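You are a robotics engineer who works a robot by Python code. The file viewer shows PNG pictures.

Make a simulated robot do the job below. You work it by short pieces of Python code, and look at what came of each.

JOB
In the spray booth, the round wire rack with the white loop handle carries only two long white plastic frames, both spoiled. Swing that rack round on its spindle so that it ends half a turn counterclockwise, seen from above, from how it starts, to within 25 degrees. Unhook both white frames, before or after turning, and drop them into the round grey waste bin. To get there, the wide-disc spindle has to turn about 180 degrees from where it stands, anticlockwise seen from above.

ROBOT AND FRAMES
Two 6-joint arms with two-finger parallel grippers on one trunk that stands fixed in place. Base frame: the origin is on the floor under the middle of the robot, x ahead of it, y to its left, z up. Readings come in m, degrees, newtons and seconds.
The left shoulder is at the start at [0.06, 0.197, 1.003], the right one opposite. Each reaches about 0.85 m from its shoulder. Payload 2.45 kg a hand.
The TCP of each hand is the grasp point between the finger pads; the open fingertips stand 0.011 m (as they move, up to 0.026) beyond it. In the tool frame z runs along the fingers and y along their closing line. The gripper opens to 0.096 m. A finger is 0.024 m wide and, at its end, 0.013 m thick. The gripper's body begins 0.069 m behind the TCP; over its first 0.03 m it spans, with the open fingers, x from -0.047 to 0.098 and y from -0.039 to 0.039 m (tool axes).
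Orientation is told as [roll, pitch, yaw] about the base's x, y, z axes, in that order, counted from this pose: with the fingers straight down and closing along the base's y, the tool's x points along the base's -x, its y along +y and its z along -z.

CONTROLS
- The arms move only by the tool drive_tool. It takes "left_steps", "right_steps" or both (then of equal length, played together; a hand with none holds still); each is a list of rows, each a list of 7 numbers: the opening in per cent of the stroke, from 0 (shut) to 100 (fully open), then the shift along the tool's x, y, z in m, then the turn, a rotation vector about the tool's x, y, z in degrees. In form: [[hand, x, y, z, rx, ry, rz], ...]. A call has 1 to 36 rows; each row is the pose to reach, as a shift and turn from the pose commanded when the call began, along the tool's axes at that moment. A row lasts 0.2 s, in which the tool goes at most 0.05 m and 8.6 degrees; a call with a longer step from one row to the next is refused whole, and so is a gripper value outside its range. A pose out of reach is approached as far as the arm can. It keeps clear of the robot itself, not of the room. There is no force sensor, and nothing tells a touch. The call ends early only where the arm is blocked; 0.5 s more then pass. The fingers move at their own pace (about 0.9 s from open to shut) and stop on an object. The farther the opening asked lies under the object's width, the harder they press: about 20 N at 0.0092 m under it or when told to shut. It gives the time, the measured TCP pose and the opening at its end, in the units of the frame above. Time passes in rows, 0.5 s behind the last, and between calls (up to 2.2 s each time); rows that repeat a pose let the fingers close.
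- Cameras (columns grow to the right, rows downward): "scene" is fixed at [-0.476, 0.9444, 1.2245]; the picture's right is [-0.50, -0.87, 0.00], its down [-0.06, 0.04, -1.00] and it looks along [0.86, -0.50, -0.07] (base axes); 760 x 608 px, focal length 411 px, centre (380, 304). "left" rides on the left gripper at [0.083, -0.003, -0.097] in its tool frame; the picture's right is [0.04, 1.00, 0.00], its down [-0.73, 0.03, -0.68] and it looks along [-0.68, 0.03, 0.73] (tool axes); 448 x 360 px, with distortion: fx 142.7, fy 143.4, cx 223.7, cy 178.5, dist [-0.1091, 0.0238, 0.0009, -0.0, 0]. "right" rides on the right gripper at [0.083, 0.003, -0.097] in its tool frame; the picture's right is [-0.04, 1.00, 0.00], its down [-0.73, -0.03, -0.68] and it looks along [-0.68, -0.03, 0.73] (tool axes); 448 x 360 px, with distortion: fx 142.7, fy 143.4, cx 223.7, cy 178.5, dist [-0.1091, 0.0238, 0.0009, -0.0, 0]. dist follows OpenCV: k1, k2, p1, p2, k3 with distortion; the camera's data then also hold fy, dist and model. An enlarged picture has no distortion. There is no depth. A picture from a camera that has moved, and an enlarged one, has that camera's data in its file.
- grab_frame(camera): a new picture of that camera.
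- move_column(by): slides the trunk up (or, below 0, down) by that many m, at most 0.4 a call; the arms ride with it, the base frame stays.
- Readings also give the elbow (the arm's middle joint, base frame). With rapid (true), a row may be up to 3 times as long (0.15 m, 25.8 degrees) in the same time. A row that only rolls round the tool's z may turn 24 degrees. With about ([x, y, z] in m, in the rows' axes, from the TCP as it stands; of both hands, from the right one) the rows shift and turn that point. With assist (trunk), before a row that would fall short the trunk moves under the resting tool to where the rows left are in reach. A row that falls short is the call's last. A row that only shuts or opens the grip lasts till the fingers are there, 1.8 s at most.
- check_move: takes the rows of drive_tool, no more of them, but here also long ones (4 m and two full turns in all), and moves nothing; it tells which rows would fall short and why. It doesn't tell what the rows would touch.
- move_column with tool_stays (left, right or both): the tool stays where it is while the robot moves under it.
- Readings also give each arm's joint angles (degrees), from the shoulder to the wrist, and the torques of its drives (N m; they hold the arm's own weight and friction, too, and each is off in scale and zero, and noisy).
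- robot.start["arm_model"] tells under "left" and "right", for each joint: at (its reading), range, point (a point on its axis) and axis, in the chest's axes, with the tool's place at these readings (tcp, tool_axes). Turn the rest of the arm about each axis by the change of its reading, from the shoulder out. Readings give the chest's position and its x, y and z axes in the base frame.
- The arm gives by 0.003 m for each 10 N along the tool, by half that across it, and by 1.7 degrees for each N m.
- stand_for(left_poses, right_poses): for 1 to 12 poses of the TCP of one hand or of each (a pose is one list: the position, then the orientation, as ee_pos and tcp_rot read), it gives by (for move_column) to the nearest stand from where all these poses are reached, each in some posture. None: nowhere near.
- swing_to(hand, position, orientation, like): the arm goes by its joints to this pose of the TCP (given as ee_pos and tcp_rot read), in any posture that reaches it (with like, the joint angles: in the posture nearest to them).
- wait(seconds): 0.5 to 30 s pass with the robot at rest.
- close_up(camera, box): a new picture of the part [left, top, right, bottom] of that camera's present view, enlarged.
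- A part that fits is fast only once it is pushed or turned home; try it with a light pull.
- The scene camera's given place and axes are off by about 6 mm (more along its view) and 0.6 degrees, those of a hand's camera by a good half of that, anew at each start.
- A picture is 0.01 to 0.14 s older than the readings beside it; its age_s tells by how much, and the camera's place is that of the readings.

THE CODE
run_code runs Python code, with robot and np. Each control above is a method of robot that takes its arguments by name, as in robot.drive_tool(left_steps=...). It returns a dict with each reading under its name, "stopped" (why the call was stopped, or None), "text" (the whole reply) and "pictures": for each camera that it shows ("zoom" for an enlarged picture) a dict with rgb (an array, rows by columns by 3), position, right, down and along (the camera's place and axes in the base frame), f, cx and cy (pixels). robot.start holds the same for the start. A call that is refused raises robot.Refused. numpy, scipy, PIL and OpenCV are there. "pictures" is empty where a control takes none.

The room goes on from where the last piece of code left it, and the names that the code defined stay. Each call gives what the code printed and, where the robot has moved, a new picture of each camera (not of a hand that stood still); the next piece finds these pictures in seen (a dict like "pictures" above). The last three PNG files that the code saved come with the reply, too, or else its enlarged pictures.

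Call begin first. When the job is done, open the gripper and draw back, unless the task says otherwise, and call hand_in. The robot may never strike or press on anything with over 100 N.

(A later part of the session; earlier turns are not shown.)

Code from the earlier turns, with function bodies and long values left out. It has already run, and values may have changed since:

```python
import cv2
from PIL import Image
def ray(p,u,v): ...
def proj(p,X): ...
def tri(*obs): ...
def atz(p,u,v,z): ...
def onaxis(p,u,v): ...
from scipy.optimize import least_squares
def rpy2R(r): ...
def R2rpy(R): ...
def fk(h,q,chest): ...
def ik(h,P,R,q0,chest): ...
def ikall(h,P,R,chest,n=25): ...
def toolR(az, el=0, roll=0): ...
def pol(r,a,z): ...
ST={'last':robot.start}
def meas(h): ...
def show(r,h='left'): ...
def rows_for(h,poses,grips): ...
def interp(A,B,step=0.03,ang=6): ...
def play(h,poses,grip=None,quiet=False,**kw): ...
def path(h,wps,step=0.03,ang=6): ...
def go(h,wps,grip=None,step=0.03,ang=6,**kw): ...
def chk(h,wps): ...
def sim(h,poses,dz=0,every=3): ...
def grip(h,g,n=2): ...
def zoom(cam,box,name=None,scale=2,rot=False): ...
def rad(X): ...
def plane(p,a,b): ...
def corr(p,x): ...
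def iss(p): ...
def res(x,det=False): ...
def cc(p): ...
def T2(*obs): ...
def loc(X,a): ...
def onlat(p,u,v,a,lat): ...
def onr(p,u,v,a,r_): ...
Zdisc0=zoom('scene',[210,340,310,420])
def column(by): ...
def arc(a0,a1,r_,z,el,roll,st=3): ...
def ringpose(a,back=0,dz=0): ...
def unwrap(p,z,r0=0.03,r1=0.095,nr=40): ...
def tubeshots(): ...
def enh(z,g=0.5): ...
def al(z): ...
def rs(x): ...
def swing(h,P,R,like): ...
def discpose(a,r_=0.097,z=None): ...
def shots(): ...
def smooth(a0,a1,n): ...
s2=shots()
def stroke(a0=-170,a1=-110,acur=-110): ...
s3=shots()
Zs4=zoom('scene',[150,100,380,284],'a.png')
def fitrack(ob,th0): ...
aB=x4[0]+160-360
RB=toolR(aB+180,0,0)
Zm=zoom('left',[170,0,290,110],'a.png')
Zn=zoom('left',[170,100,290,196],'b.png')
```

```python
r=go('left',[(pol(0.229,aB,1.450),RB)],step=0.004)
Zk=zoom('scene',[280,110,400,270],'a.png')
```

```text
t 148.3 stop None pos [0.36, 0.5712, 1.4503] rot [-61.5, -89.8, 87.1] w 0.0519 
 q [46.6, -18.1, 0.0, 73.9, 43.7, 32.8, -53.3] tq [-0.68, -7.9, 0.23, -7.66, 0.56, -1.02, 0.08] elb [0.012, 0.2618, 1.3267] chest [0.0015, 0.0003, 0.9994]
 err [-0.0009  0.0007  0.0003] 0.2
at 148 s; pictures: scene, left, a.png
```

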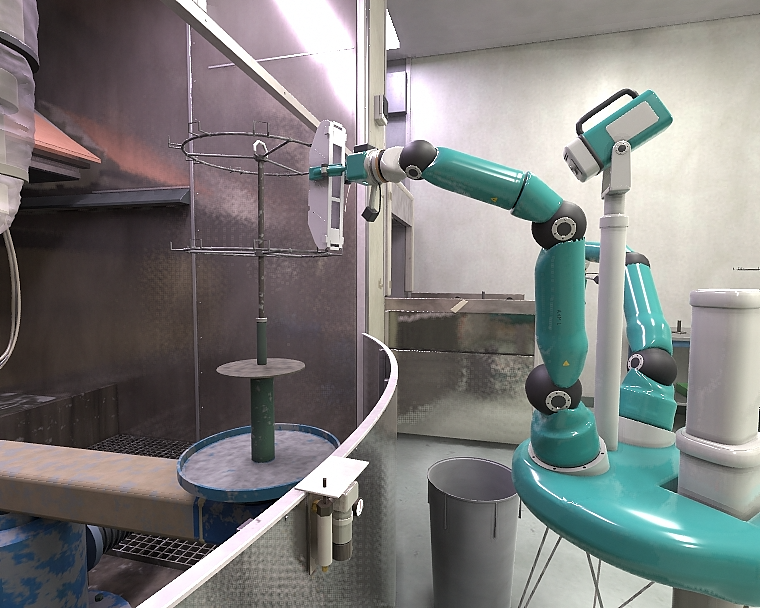

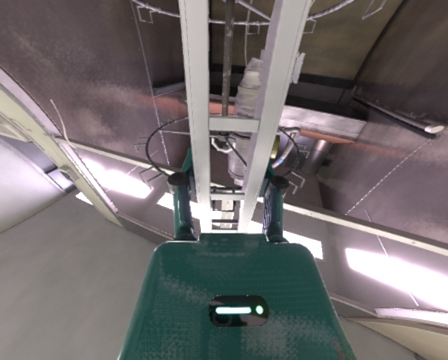

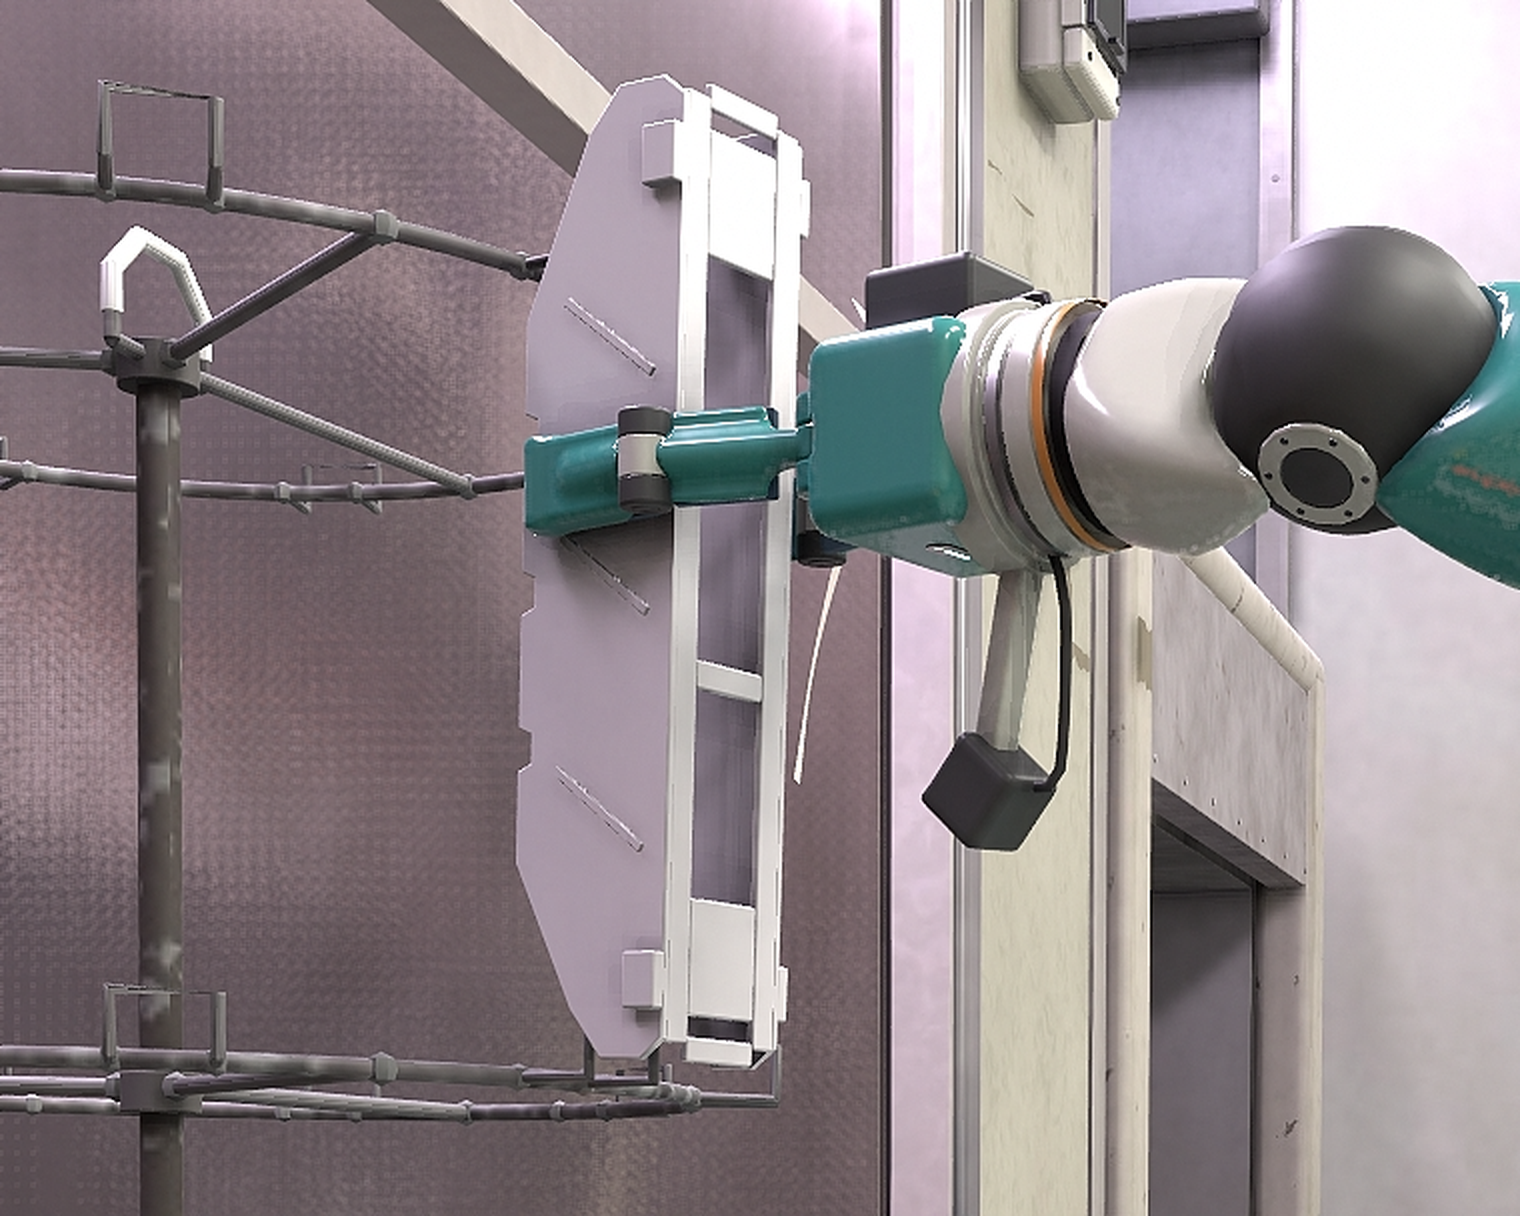

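```python
r=go('left',[(pol(0.26,aB,1.450),RB)],step=0.008,quiet=True)
r=go('left',[(pol(0.31,aB,1.450),toolR(aB+180,-2,0))],step=0.015)
W1=[(pol(0.325,-140,1.44),toolR(33,-6,0))]
DROP=[(np.array([0.40,0.35,1.33]),toolR(28,-7,0)),(np.array([0.52,0.15,1.14]),toolR(15,-15,0)),(np.array([0.625,-0.097,0.93]),toolR(-8,-22,0))]
pp=path('left',W1,step=0.007,ang=1);pp2=[]
cur=W1[0]
for w in DROP: pp2+=interp(cur,w,0.03,6);cur=w
sim('left',pp+pp2,every=3)
print(robot.check_move(left_steps=rows_for('left',W1+DROP,[0]*4))['text'])
```

```text
t 150.8 stop None pos [0.2877, 0.5352, 1.4499] rot [4.6, -88.2, 21.1] w 0.0519 
 q [68.3, -28.6, 0.0, 81.2, 63.3, 49.8, -63.9] tq [-0.58, -6.47, 0.33, -7.02, 0.94, -0.86, 0.11] elb [0.009, 0.1905, 1.3367] chest [0.0016, 0.0005, 0.9994]
 err [-0.0001 -0.0003 -0.0001] 0.27
0 [0.29  0.529 1.449] [ 64. -30.   0.  82.  58.  46. -61.] 0.0 elb [0.   0.19 1.33]
3 [0.298 0.51  1.447] [ 43. -32.   0.  85.  28.  34. -40.] 0.0 elb [-0.05  0.21  1.32]
6 [0.306 0.492 1.444] [ 16. -33.   0.  88. -26.  33.   4.] 0.0 elb [-0.09  0.26  1.3 ]
9 [0.313 0.473 1.442] [ -8. -33.   0.  89. -61.  46.  30.] 0.0 elb [-0.09  0.32  1.28]
12 [0.332 0.442 1.422] [-21. -32.   0.  96. -77.  56.  44.] 0.0 elb [-0.08  0.35  1.27]
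15 [0.373 0.387 1.367] [-26. -30.   0. 110. -87.  56.  62.] 0.0 elb [-0.06  0.36  1.27]
18 [0.411 0.332 1.313] [-29. -25.   0. 119. -95.  57.  78.] 0.0 elb [-0.04  0.36  1.28]
21 [0.444 0.277 1.261] [ -31.  -18.    0.  126. -100.   57.   91.] 0.0 elb [0.   0.34 1.3 ]
24 [0.476 0.223 1.209] [ -32.   -8.    0.  129. -105.   57.  104.] 0.0 elb [0.05 0.32 1.31]
27 [0.509 0.168 1.157] [ -33.    3.    0.  129. -111.   58.  116.] 0.0 elb [0.11 0.28 1.32]
30 [0.538 0.109 1.105] [ -34.   15.    0.  128. -117.   57.  126.] 0.0 elb [0.16 0.24 1.32]
33 [0.564 0.047 1.052] [ -35.   27.    0.  123. -123.   56.  133.] 0.0 elb [0.21 0.2  1.3 ]
36 [ 0.59  -0.015  1.   ] [ -35.   39.    0.  116. -129.   54.  138.] 0.0 elb [0.26 0.15 1.27]
39 [ 0.616 -0.076  0.948] [ -35.   50.    0.  106. -133.   50.  140.] 0.0 elb [0.29 0.11 1.23]
40 [ 0.625 -0.097  0.93 ] [ -35.   54.    0.  102. -134.   48.  140.] 0.0 elb [0.3  0.1  1.21]
every row is in reach
at 151 s; pictures: scene, left
```

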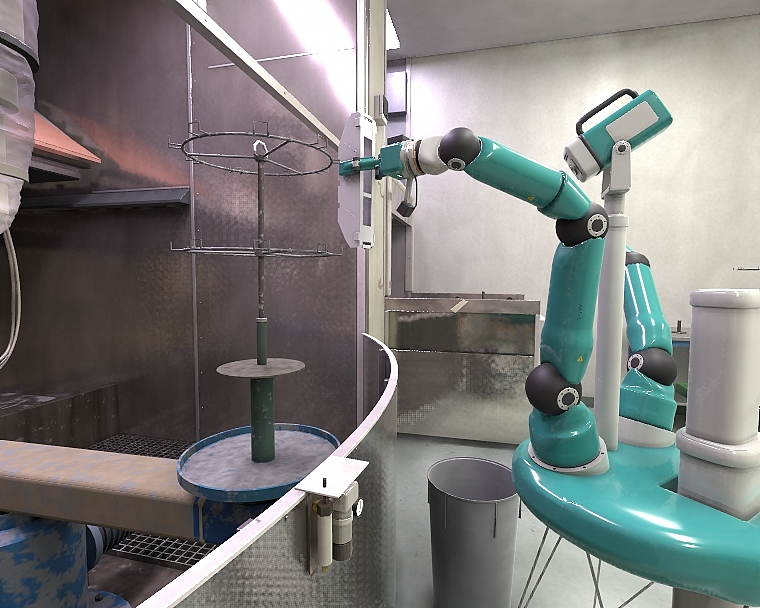

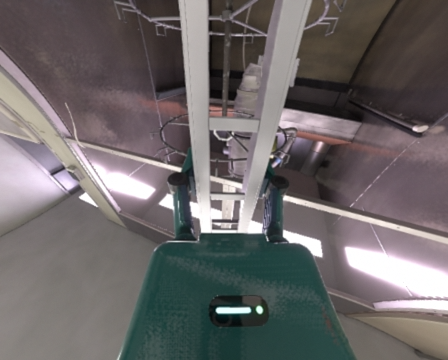

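```python
r=go('left',W1,step=0.004,ang=0.6,quiet=True)
r=go('left',DROP,step=0.03)
if not r['stopped'] and np.linalg.norm(meas('left')[0]-DROP[-1][0])<0.005:
    r=column(-0.315)
    Zq=zoom('right',[190,50,370,200],'b.png')
```

```text
t 161.8 stop None pos [0.6246, -0.0981, 0.9294] rot [0.1, -68.1, -8.3] w 0.0519 
 q [-35.1, 54.1, 0.0, 101.8, -134.5, 48.2, 139.8] tq [-5.22, -17.41, 0.26, -5.69, -1.12, 1.1, 0.09] elb [0.2961, 0.0965, 1.2162] chest [0.0019, 0.0004, 0.9994]
 err [-0.0004 -0.0011 -0.0006] 0.23
t 166.2 stop None pos [0.6248, -0.0974, 0.6146] rot [0.0, -68.1, -8.2] w 0.0519 
 q [-35.0, 54.2, 0.0, 101.9, -134.7, 48.3, 140.0] tq [-5.26, -16.73, 0.24, -5.78, -1.15, 1.25, 0.13] elb [0.2981, 0.0979, 0.9041] chest [0.0005, -0.0017, 0.687]
[0.0002 0.0004 0.003 ]
at 166 s; pictures: scene, right, left, b.png
```

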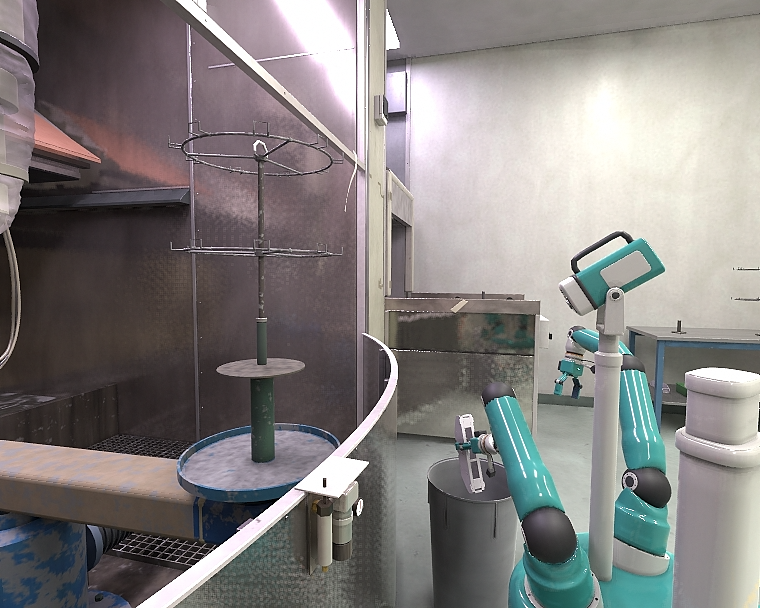

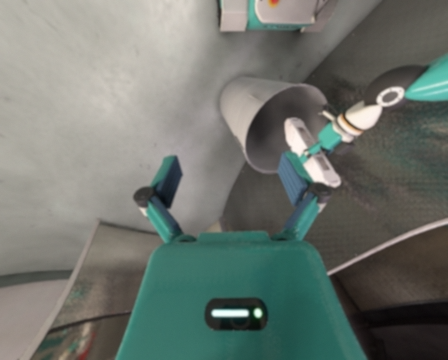

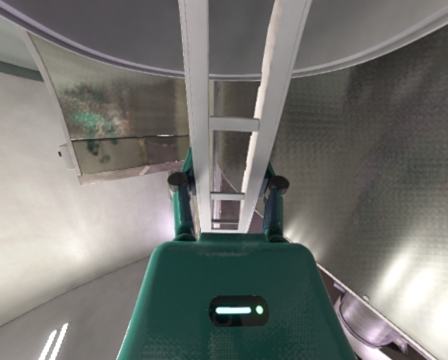

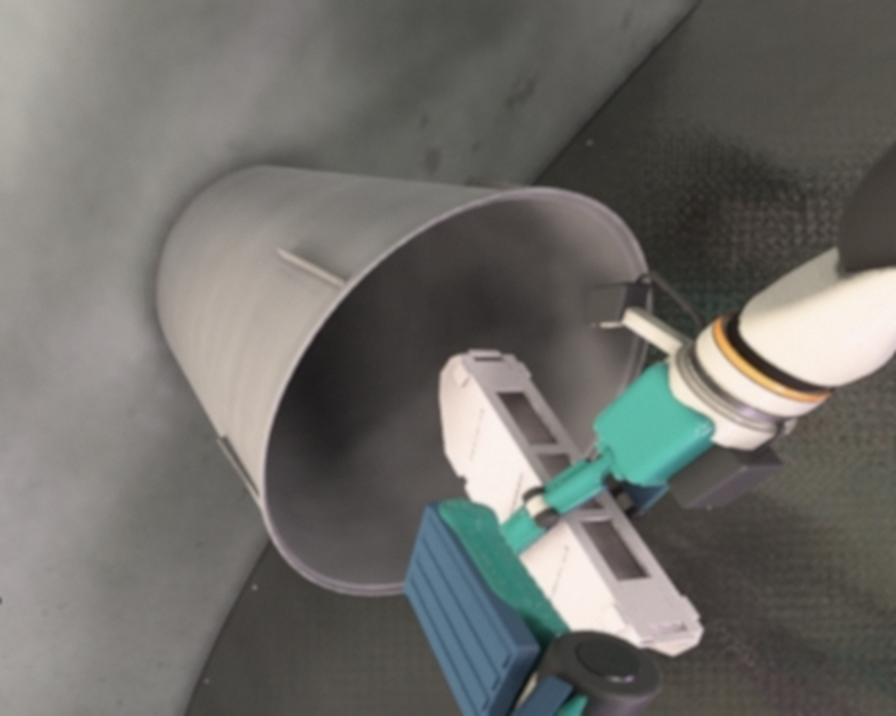

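```python
r=grip('left',100,6)
r=column(0.313)
r=go('left',[(np.array([0.50,0.18,1.12]),toolR(10,-30,0))],step=0.035)
r=go('right',[(np.array([0.60,-0.16,0.98]),rpy2R([4,0,0]))],step=0.035)
Zq=zoom('right',[180,20,300,130],'b.png')
```

```text
t 168.1 stop None pos [0.6244, -0.0977, 0.6144] rot [0.0, -68.0, -8.2] w 0.0961 
 q [-35.1, 54.3, 0.0, 101.9, -134.6, 48.3, 140.0] tq [-5.41, -16.38, 0.42, -5.46, -0.94, 1.04, 0.11] elb [0.2981, 0.0979, 0.9041] chest [0.0004, -0.0017, 0.6869]
 err [-0.0006 -0.0007 -0.0032] 0.2
t 172.4 stop None pos [0.6241, -0.0966, 0.9257] rot [0.0, -68.0, -8.2] w 0.0961 
 q [-35.1, 54.1, 0.0, 101.7, -134.4, 48.1, 139.7] tq [-5.37, -16.96, 0.41, -5.44, -0.86, 1.04, 0.03] elb [0.2996, 0.0969, 1.2116] chest [0.0005, -0.0005, 0.9965]
[ 0.0009 -0.0004  0.0015]
t 175.1 stop None pos [0.4998, 0.1785, 1.1207] rot [-0.1, -60.1, 10.0] w 0.0961 
 q [-27.2, -1.8, 0.0, 126.4, -90.6, 41.8, 93.3] tq [-2.88, -5.34, 0.31, -7.14, -1.23, 0.19, 0.14] elb [0.0817, 0.3013, 1.3187] chest [0.0004, -0.0006, 0.9965]
 err [-0.0002 -0.0015  0.0007] 0.14
t 177.6 stop None pos [0.6, -0.1583, 0.9808] rot [3.9, -0.1, 0.1] w 0.096 
 q [-9.7, 44.8, 0.0, 57.9, -16.2, 80.4, 12.8] tq [-5.68, -17.18, -0.72, -5.13, 0.31, -0.18, -0.09] elb [0.3152, -0.2304, 1.2117] chest [0.0003, -0.0003, 0.9965]
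 err [0.     0.0017 0.0008] 0.17
at 178 s; pictures: scene, right, left, b.png
```

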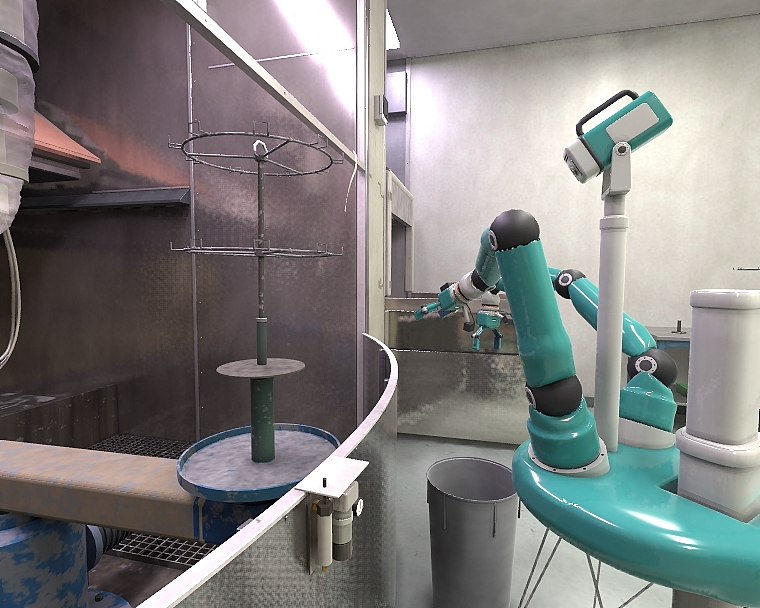

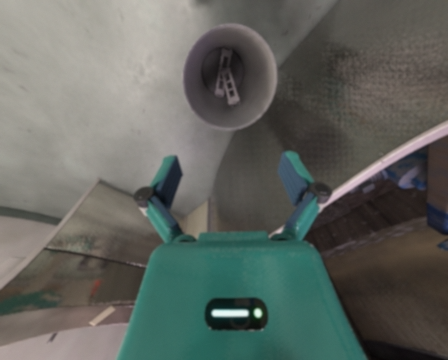

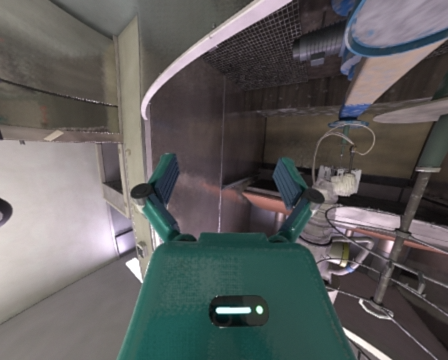

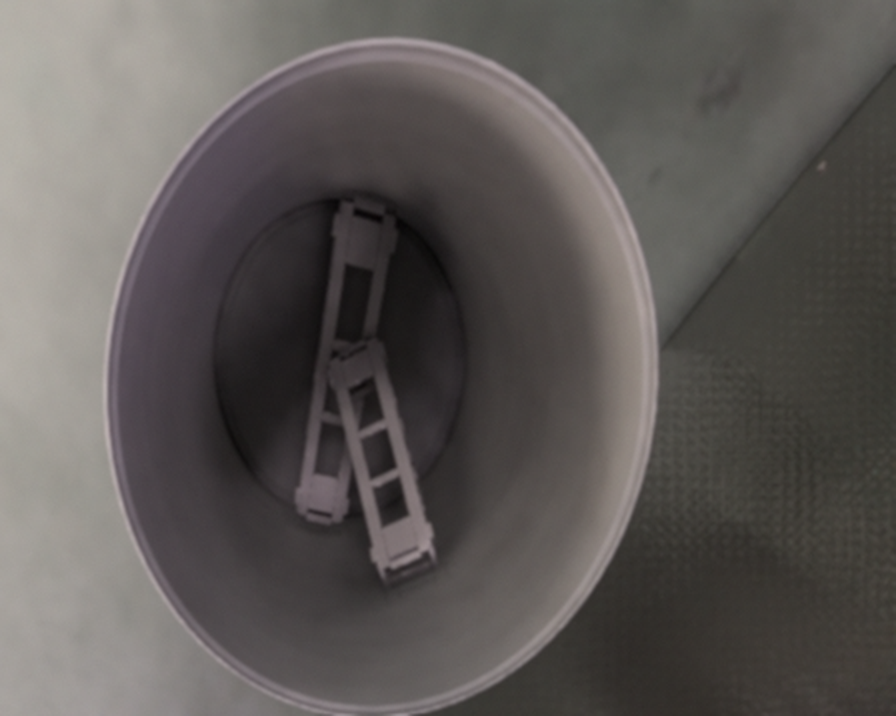

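```python
r=go('right',[(np.array([0.52,-0.25,1.10]),rpy2R([0,0,0]))],step=0.035)
r=robot.wait(seconds=3);ST['last']=r
Zdisc5=zoom('scene',[210,340,310,420])
Zs5=zoom('scene',[150,100,380,284],'a.png')
def uw(p):
    u=unwrap(p,1.0015,0.045,0.095,30);u=u-cv2.GaussianBlur(np.hstack([u,u,u]),(0,0),25)[:,720:1440];return np.clip(u,-12,12)
a,b=uw(Zdisc0),uw(Zdisc5)
cs=np.array([np.corrcoef(np.roll(a,k,1).ravel(),b.ravel())[0,1] for k in range(720)])
print('disc turn',cs.argmax()/2,cs.max(),'next best',np.delete(cs,np.arange(cs.argmax()-30,cs.argmax()+30)%720).max())
```

```text
t 179.1 stop None pos [0.5196, -0.2491, 1.1014] rot [0.3, 0.0, 0.0] w 0.096 
 q [-7.6, 25.7, 0.0, 63.7, -19.7, 92.9, 6.8] tq [-4.99, -12.85, -0.82, -5.83, -0.05, 0.03, 0.0] elb [0.2351, -0.2721, 1.2754] chest [0.0005, -0.0002, 0.9965]
 err [-0.0004  0.0009  0.0014] 0.3
disc turn 0.0 0.4694043419431478 next best 0.2641566494157507
at 182 s; pictures: scene, right, a.png
```

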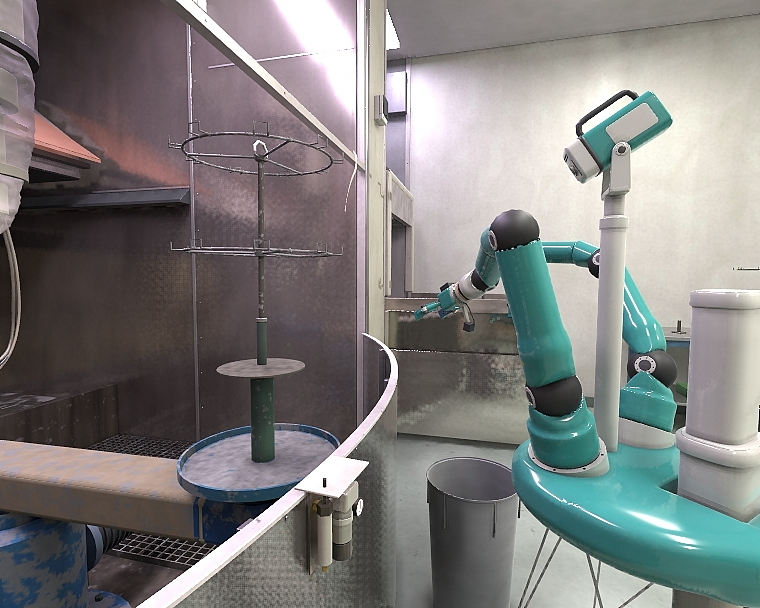

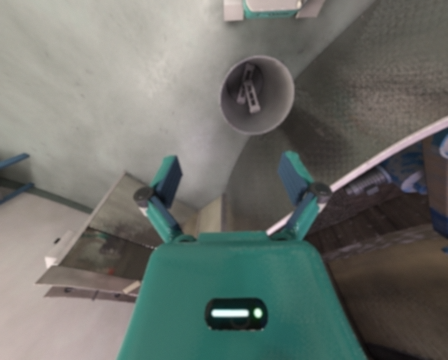

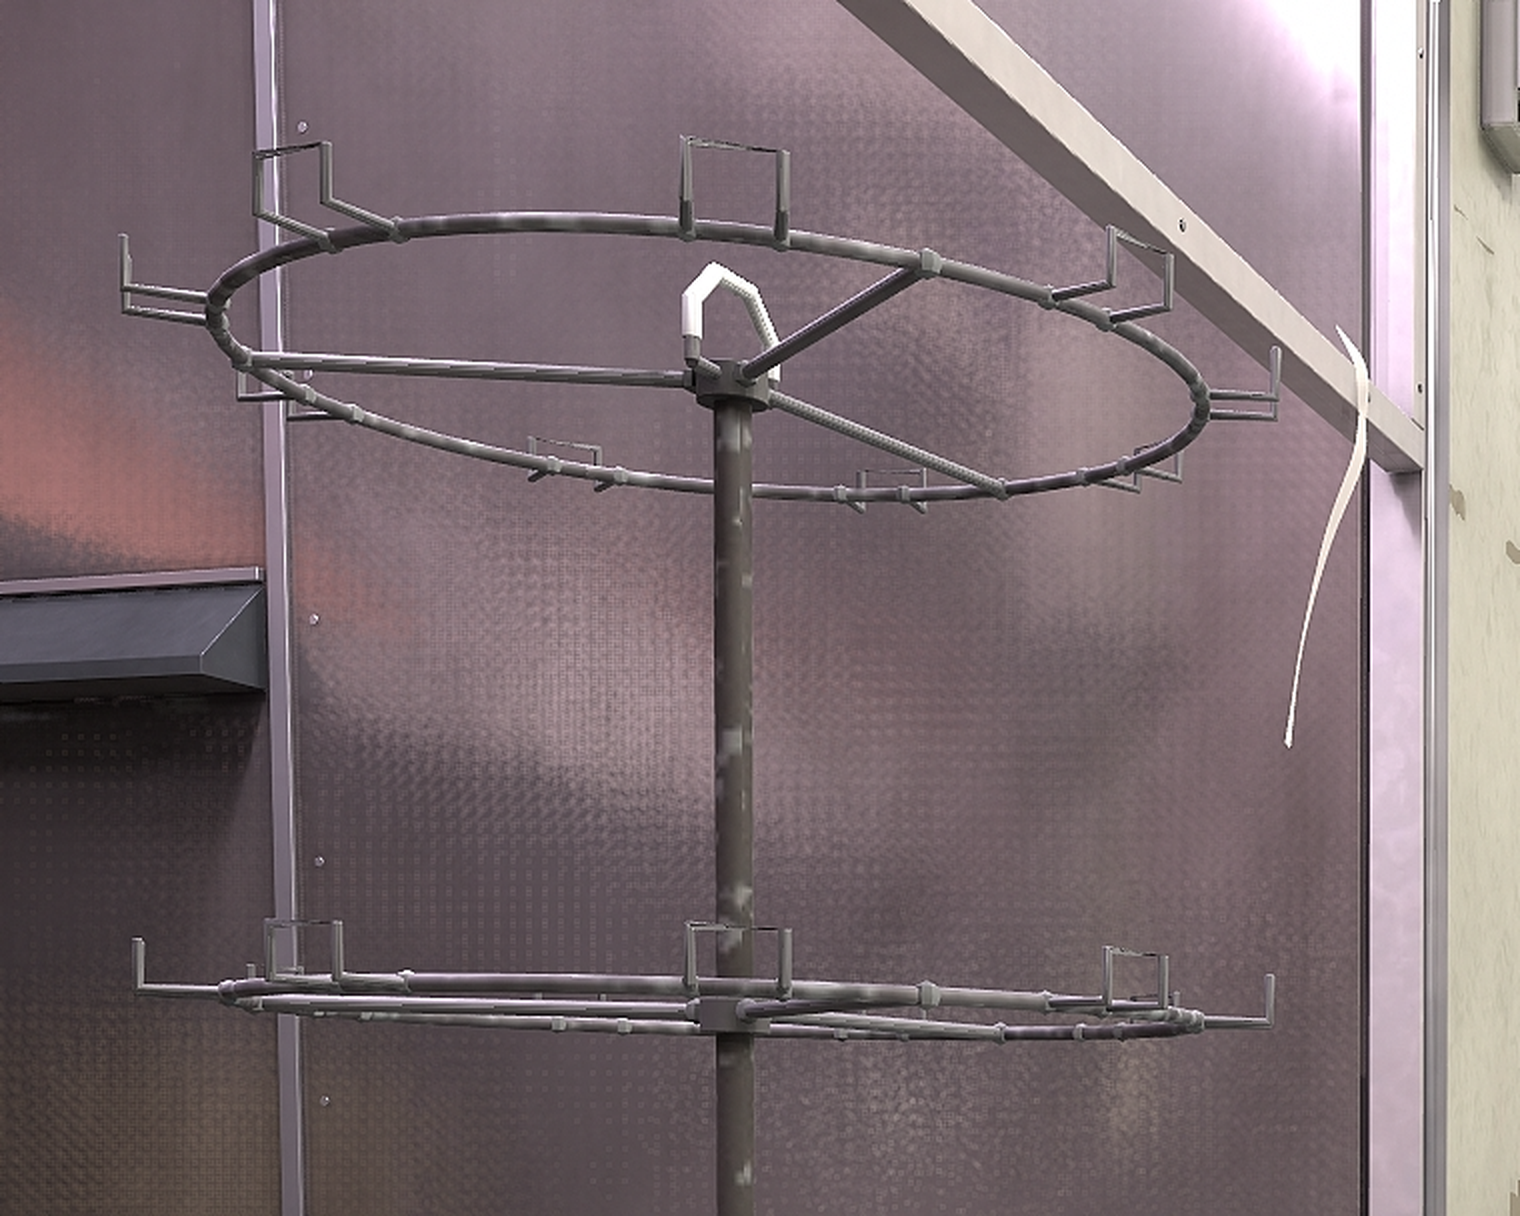

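```python
ob5=[(Zs5,1,140,0,928,262),(Zs5,1,20,0,241,357),(Zs5,1,-100,0,1002,488),(Zs5,1,120,-1,686,228),(Zs5,1,120,1,782,237),(Zs5,1,160,-1,1047,297),(Zs5,1,160,1,1104,318),(Zs5,0,140,0,928,994),(Zs5,0,-100,0,1001,1033)]
x5=fitrack(ob5,45)
edge=[(100,456),(1443,380),(700,557),(900,279),(300,355),(1300,322),(300,535),(1200,492)]
def rs(x): return [np.linalg.norm(atz(cc(Zdisc0),u/2,v/2,1.0006)[:2]-x[:2])-x[2] for u,v in edge]
dc=least_squares(rs,[.567,.669,.107]).x;print(dc)
def top(p,n=400,R=0.11):
    g=np.linspace(-R,R,n);X=np.array([[dc[0]+x_,dc[1]-y_,1.0006] for y_ in g for x_ in g])
    uv=proj(cc(p),X).reshape(n,n,2).astype(np.float32)
    im=cv2.remap(p['rgb'].astype(np.float32),uv[...,0],uv[...,1],cv2.INTER_CUBIC)
    m=((g[None]**2+g[:,None]**2)<0.097**2)&~((uv[...,0]>345)&(uv[...,0]<445)&(uv[...,1]<200))
    gr=im.mean(2);mf=m.astype(np.float32)
    hp=gr-cv2.GaussianBlur(gr*mf,(0,0),25)/np.maximum(cv2.GaussianBlur(mf,(0,0),25),1e-3)
    return cv2.GaussianBlur(hp*mf,(0,0),3),mf
A,ma=top(Zdisc0);B,mb=top(Zdisc5)
cs=[]
for k in range(360):
    M=cv2.getRotationMatrix2D((199.5,199.5),k,1)
    Ar=cv2.warpAffine(A,M,(400,400));m=(cv2.warpAffine(ma,M,(400,400))*mb)>.99
    cs.append(np.corrcoef(Ar[m],B[m])[0,1])
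cs=np.array(cs);k=cs.argmax();print('disc turn',k,cs[k],'at 0:',cs[0],'next best',np.delete(cs,np.arange(k-15,k+15)%360).max())
Image.fromarray(np.clip(128+10*np.hstack([A,cv2.warpAffine(A,cv2.getRotationMatrix2D((199.5,199.5),int(k),1),(400,400)),B]),0,255).astype(np.uint8)).save('a.png')
```

```text
theta 45.70520253198536 turn 187.7214688763271 tilt [ 0.1089 -0.818 ] res 0.4234576180433708
[0.5672 0.6705 0.1054]
disc turn 0 0.16989977958596816 at 0: 0.16989977958596816 next best 0.14026083048857735
at 182 s; pictures: a.png
```

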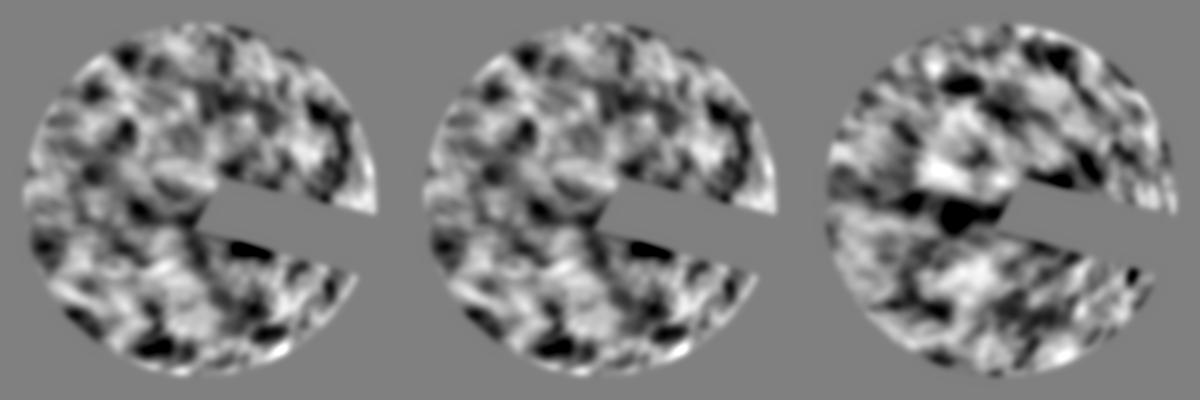

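```python
seq=[Zdisc0,s2[0],s3[0],Zdisc5]
q=cc(Zdisc0)
# post axis and radius from its outline
def sil(u,v): 
    o,d=ray(q,u,v);d2=d[:2]/np.linalg.norm(d[:2]);n=np.array([-d2[1],d2[0]]);return (dc[:2]-o[:2])@n,n
l,n_=sil(309,450);r2,_=sil(486.5,450);pr=abs(l-r2)/2;pc=dc[:2]-n_*(l+r2)/2;print(pr,pc)
a0=np.degrees(np.arctan2(*(q['position'][:2]-pc)[::-1]))
def cyl(p):
    A=np.radians(a0+np.arange(-70,70.1,0.5));Zs=np.linspace(0.965,0.895,140)
    X=np.array([[pc[0]+pr*np.cos(a),pc[1]+pr*np.sin(a),z] for z in Zs for a in A])
    uv=proj(cc(p),X).reshape(len(Zs),len(A),2).astype(np.float32)
    im=cv2.remap(p['rgb'].astype(np.float32),uv[...,0],uv[...,1],cv2.INTER_LINEAR,borderMode=cv2.BORDER_REPLICATE)
    f=im[...,0]/(im[...,1]+1);return cv2.GaussianBlur(f-np.median(f,0),(0,0),1.5)
U=[cyl(p) for p in seq];tot=0
for a,b in zip(U,U[1:]):
    cs=np.array([np.corrcoef(a[:,:a.shape[1]-k].ravel(),b[:,k:].ravel())[0,1] for k in range(200)])
    print(cs.argmax()/2,cs.max().round(2));tot+=cs.argmax()/2
print('total',tot)
Image.fromarray(np.clip(100+500*np.vstack(U),0,255).astype(np.uint8)).resize((562,1120)).save('a.png')
Image.fromarray(np.vstack([np.hstack([seq[0]['rgb'],seq[1]['rgb']]),np.hstack([seq[2]['rgb'],seq[3]['rgb']])])).save('b.png')
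```

```text
0.028686433561698463 [0.567  0.6696]
61.5 0.98
62.5 0.97
63.5 0.96
total 187.5
at 182 s; pictures: a.png, b.png
```

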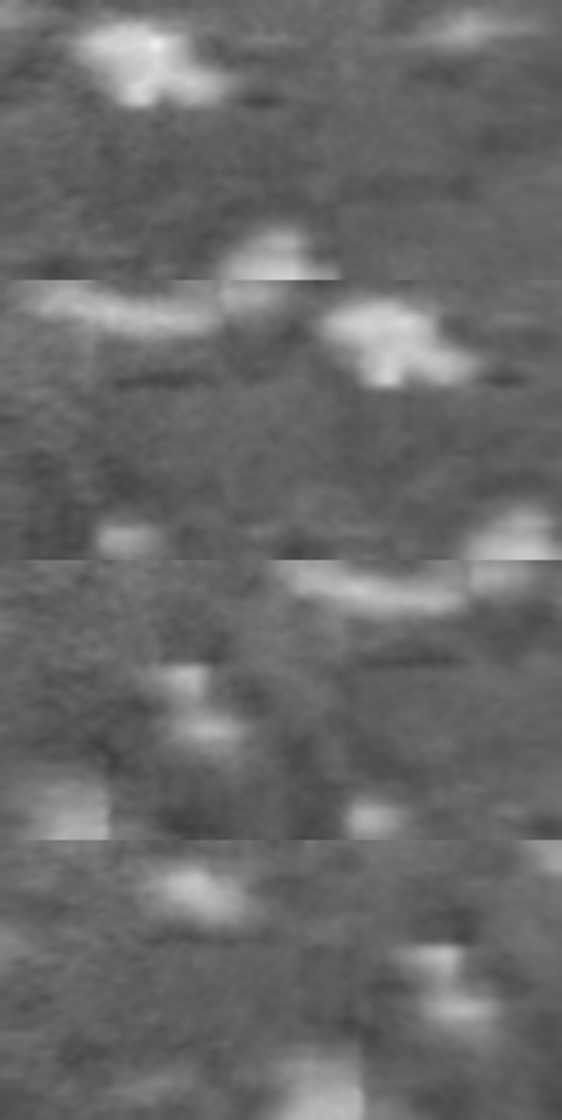

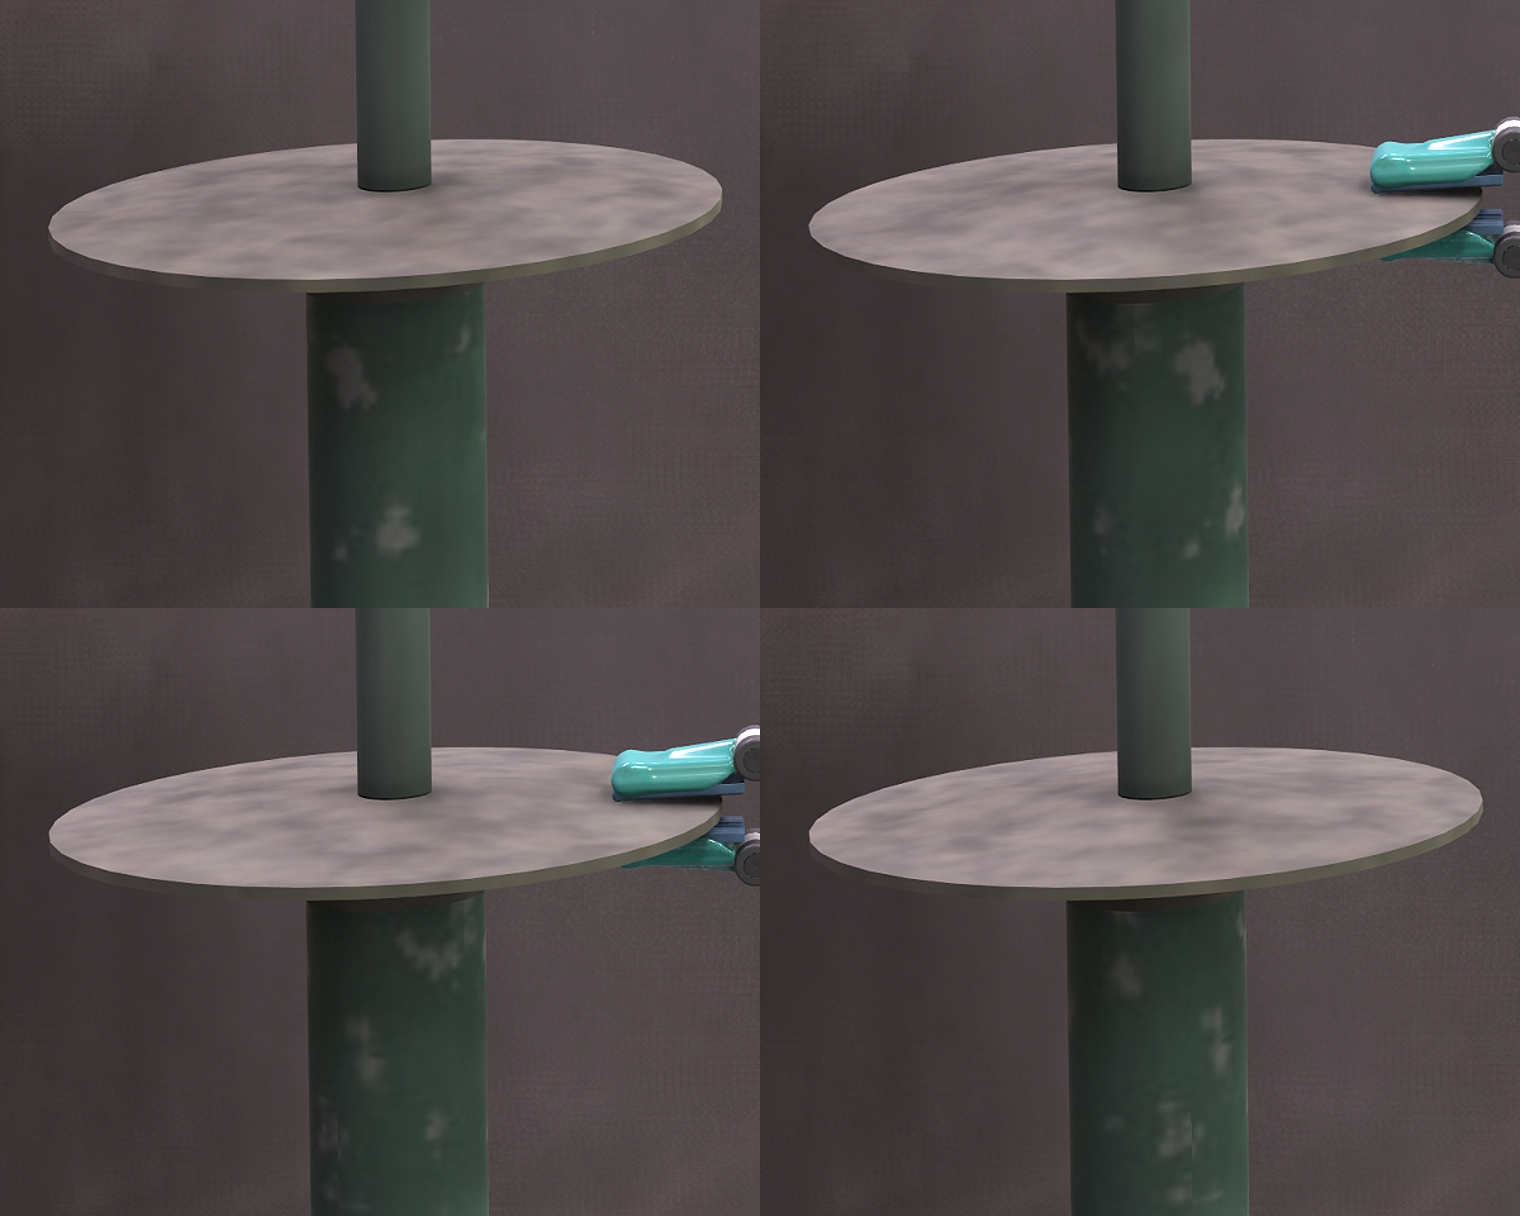

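Request:
hand_in()

```text
Handed in.
```

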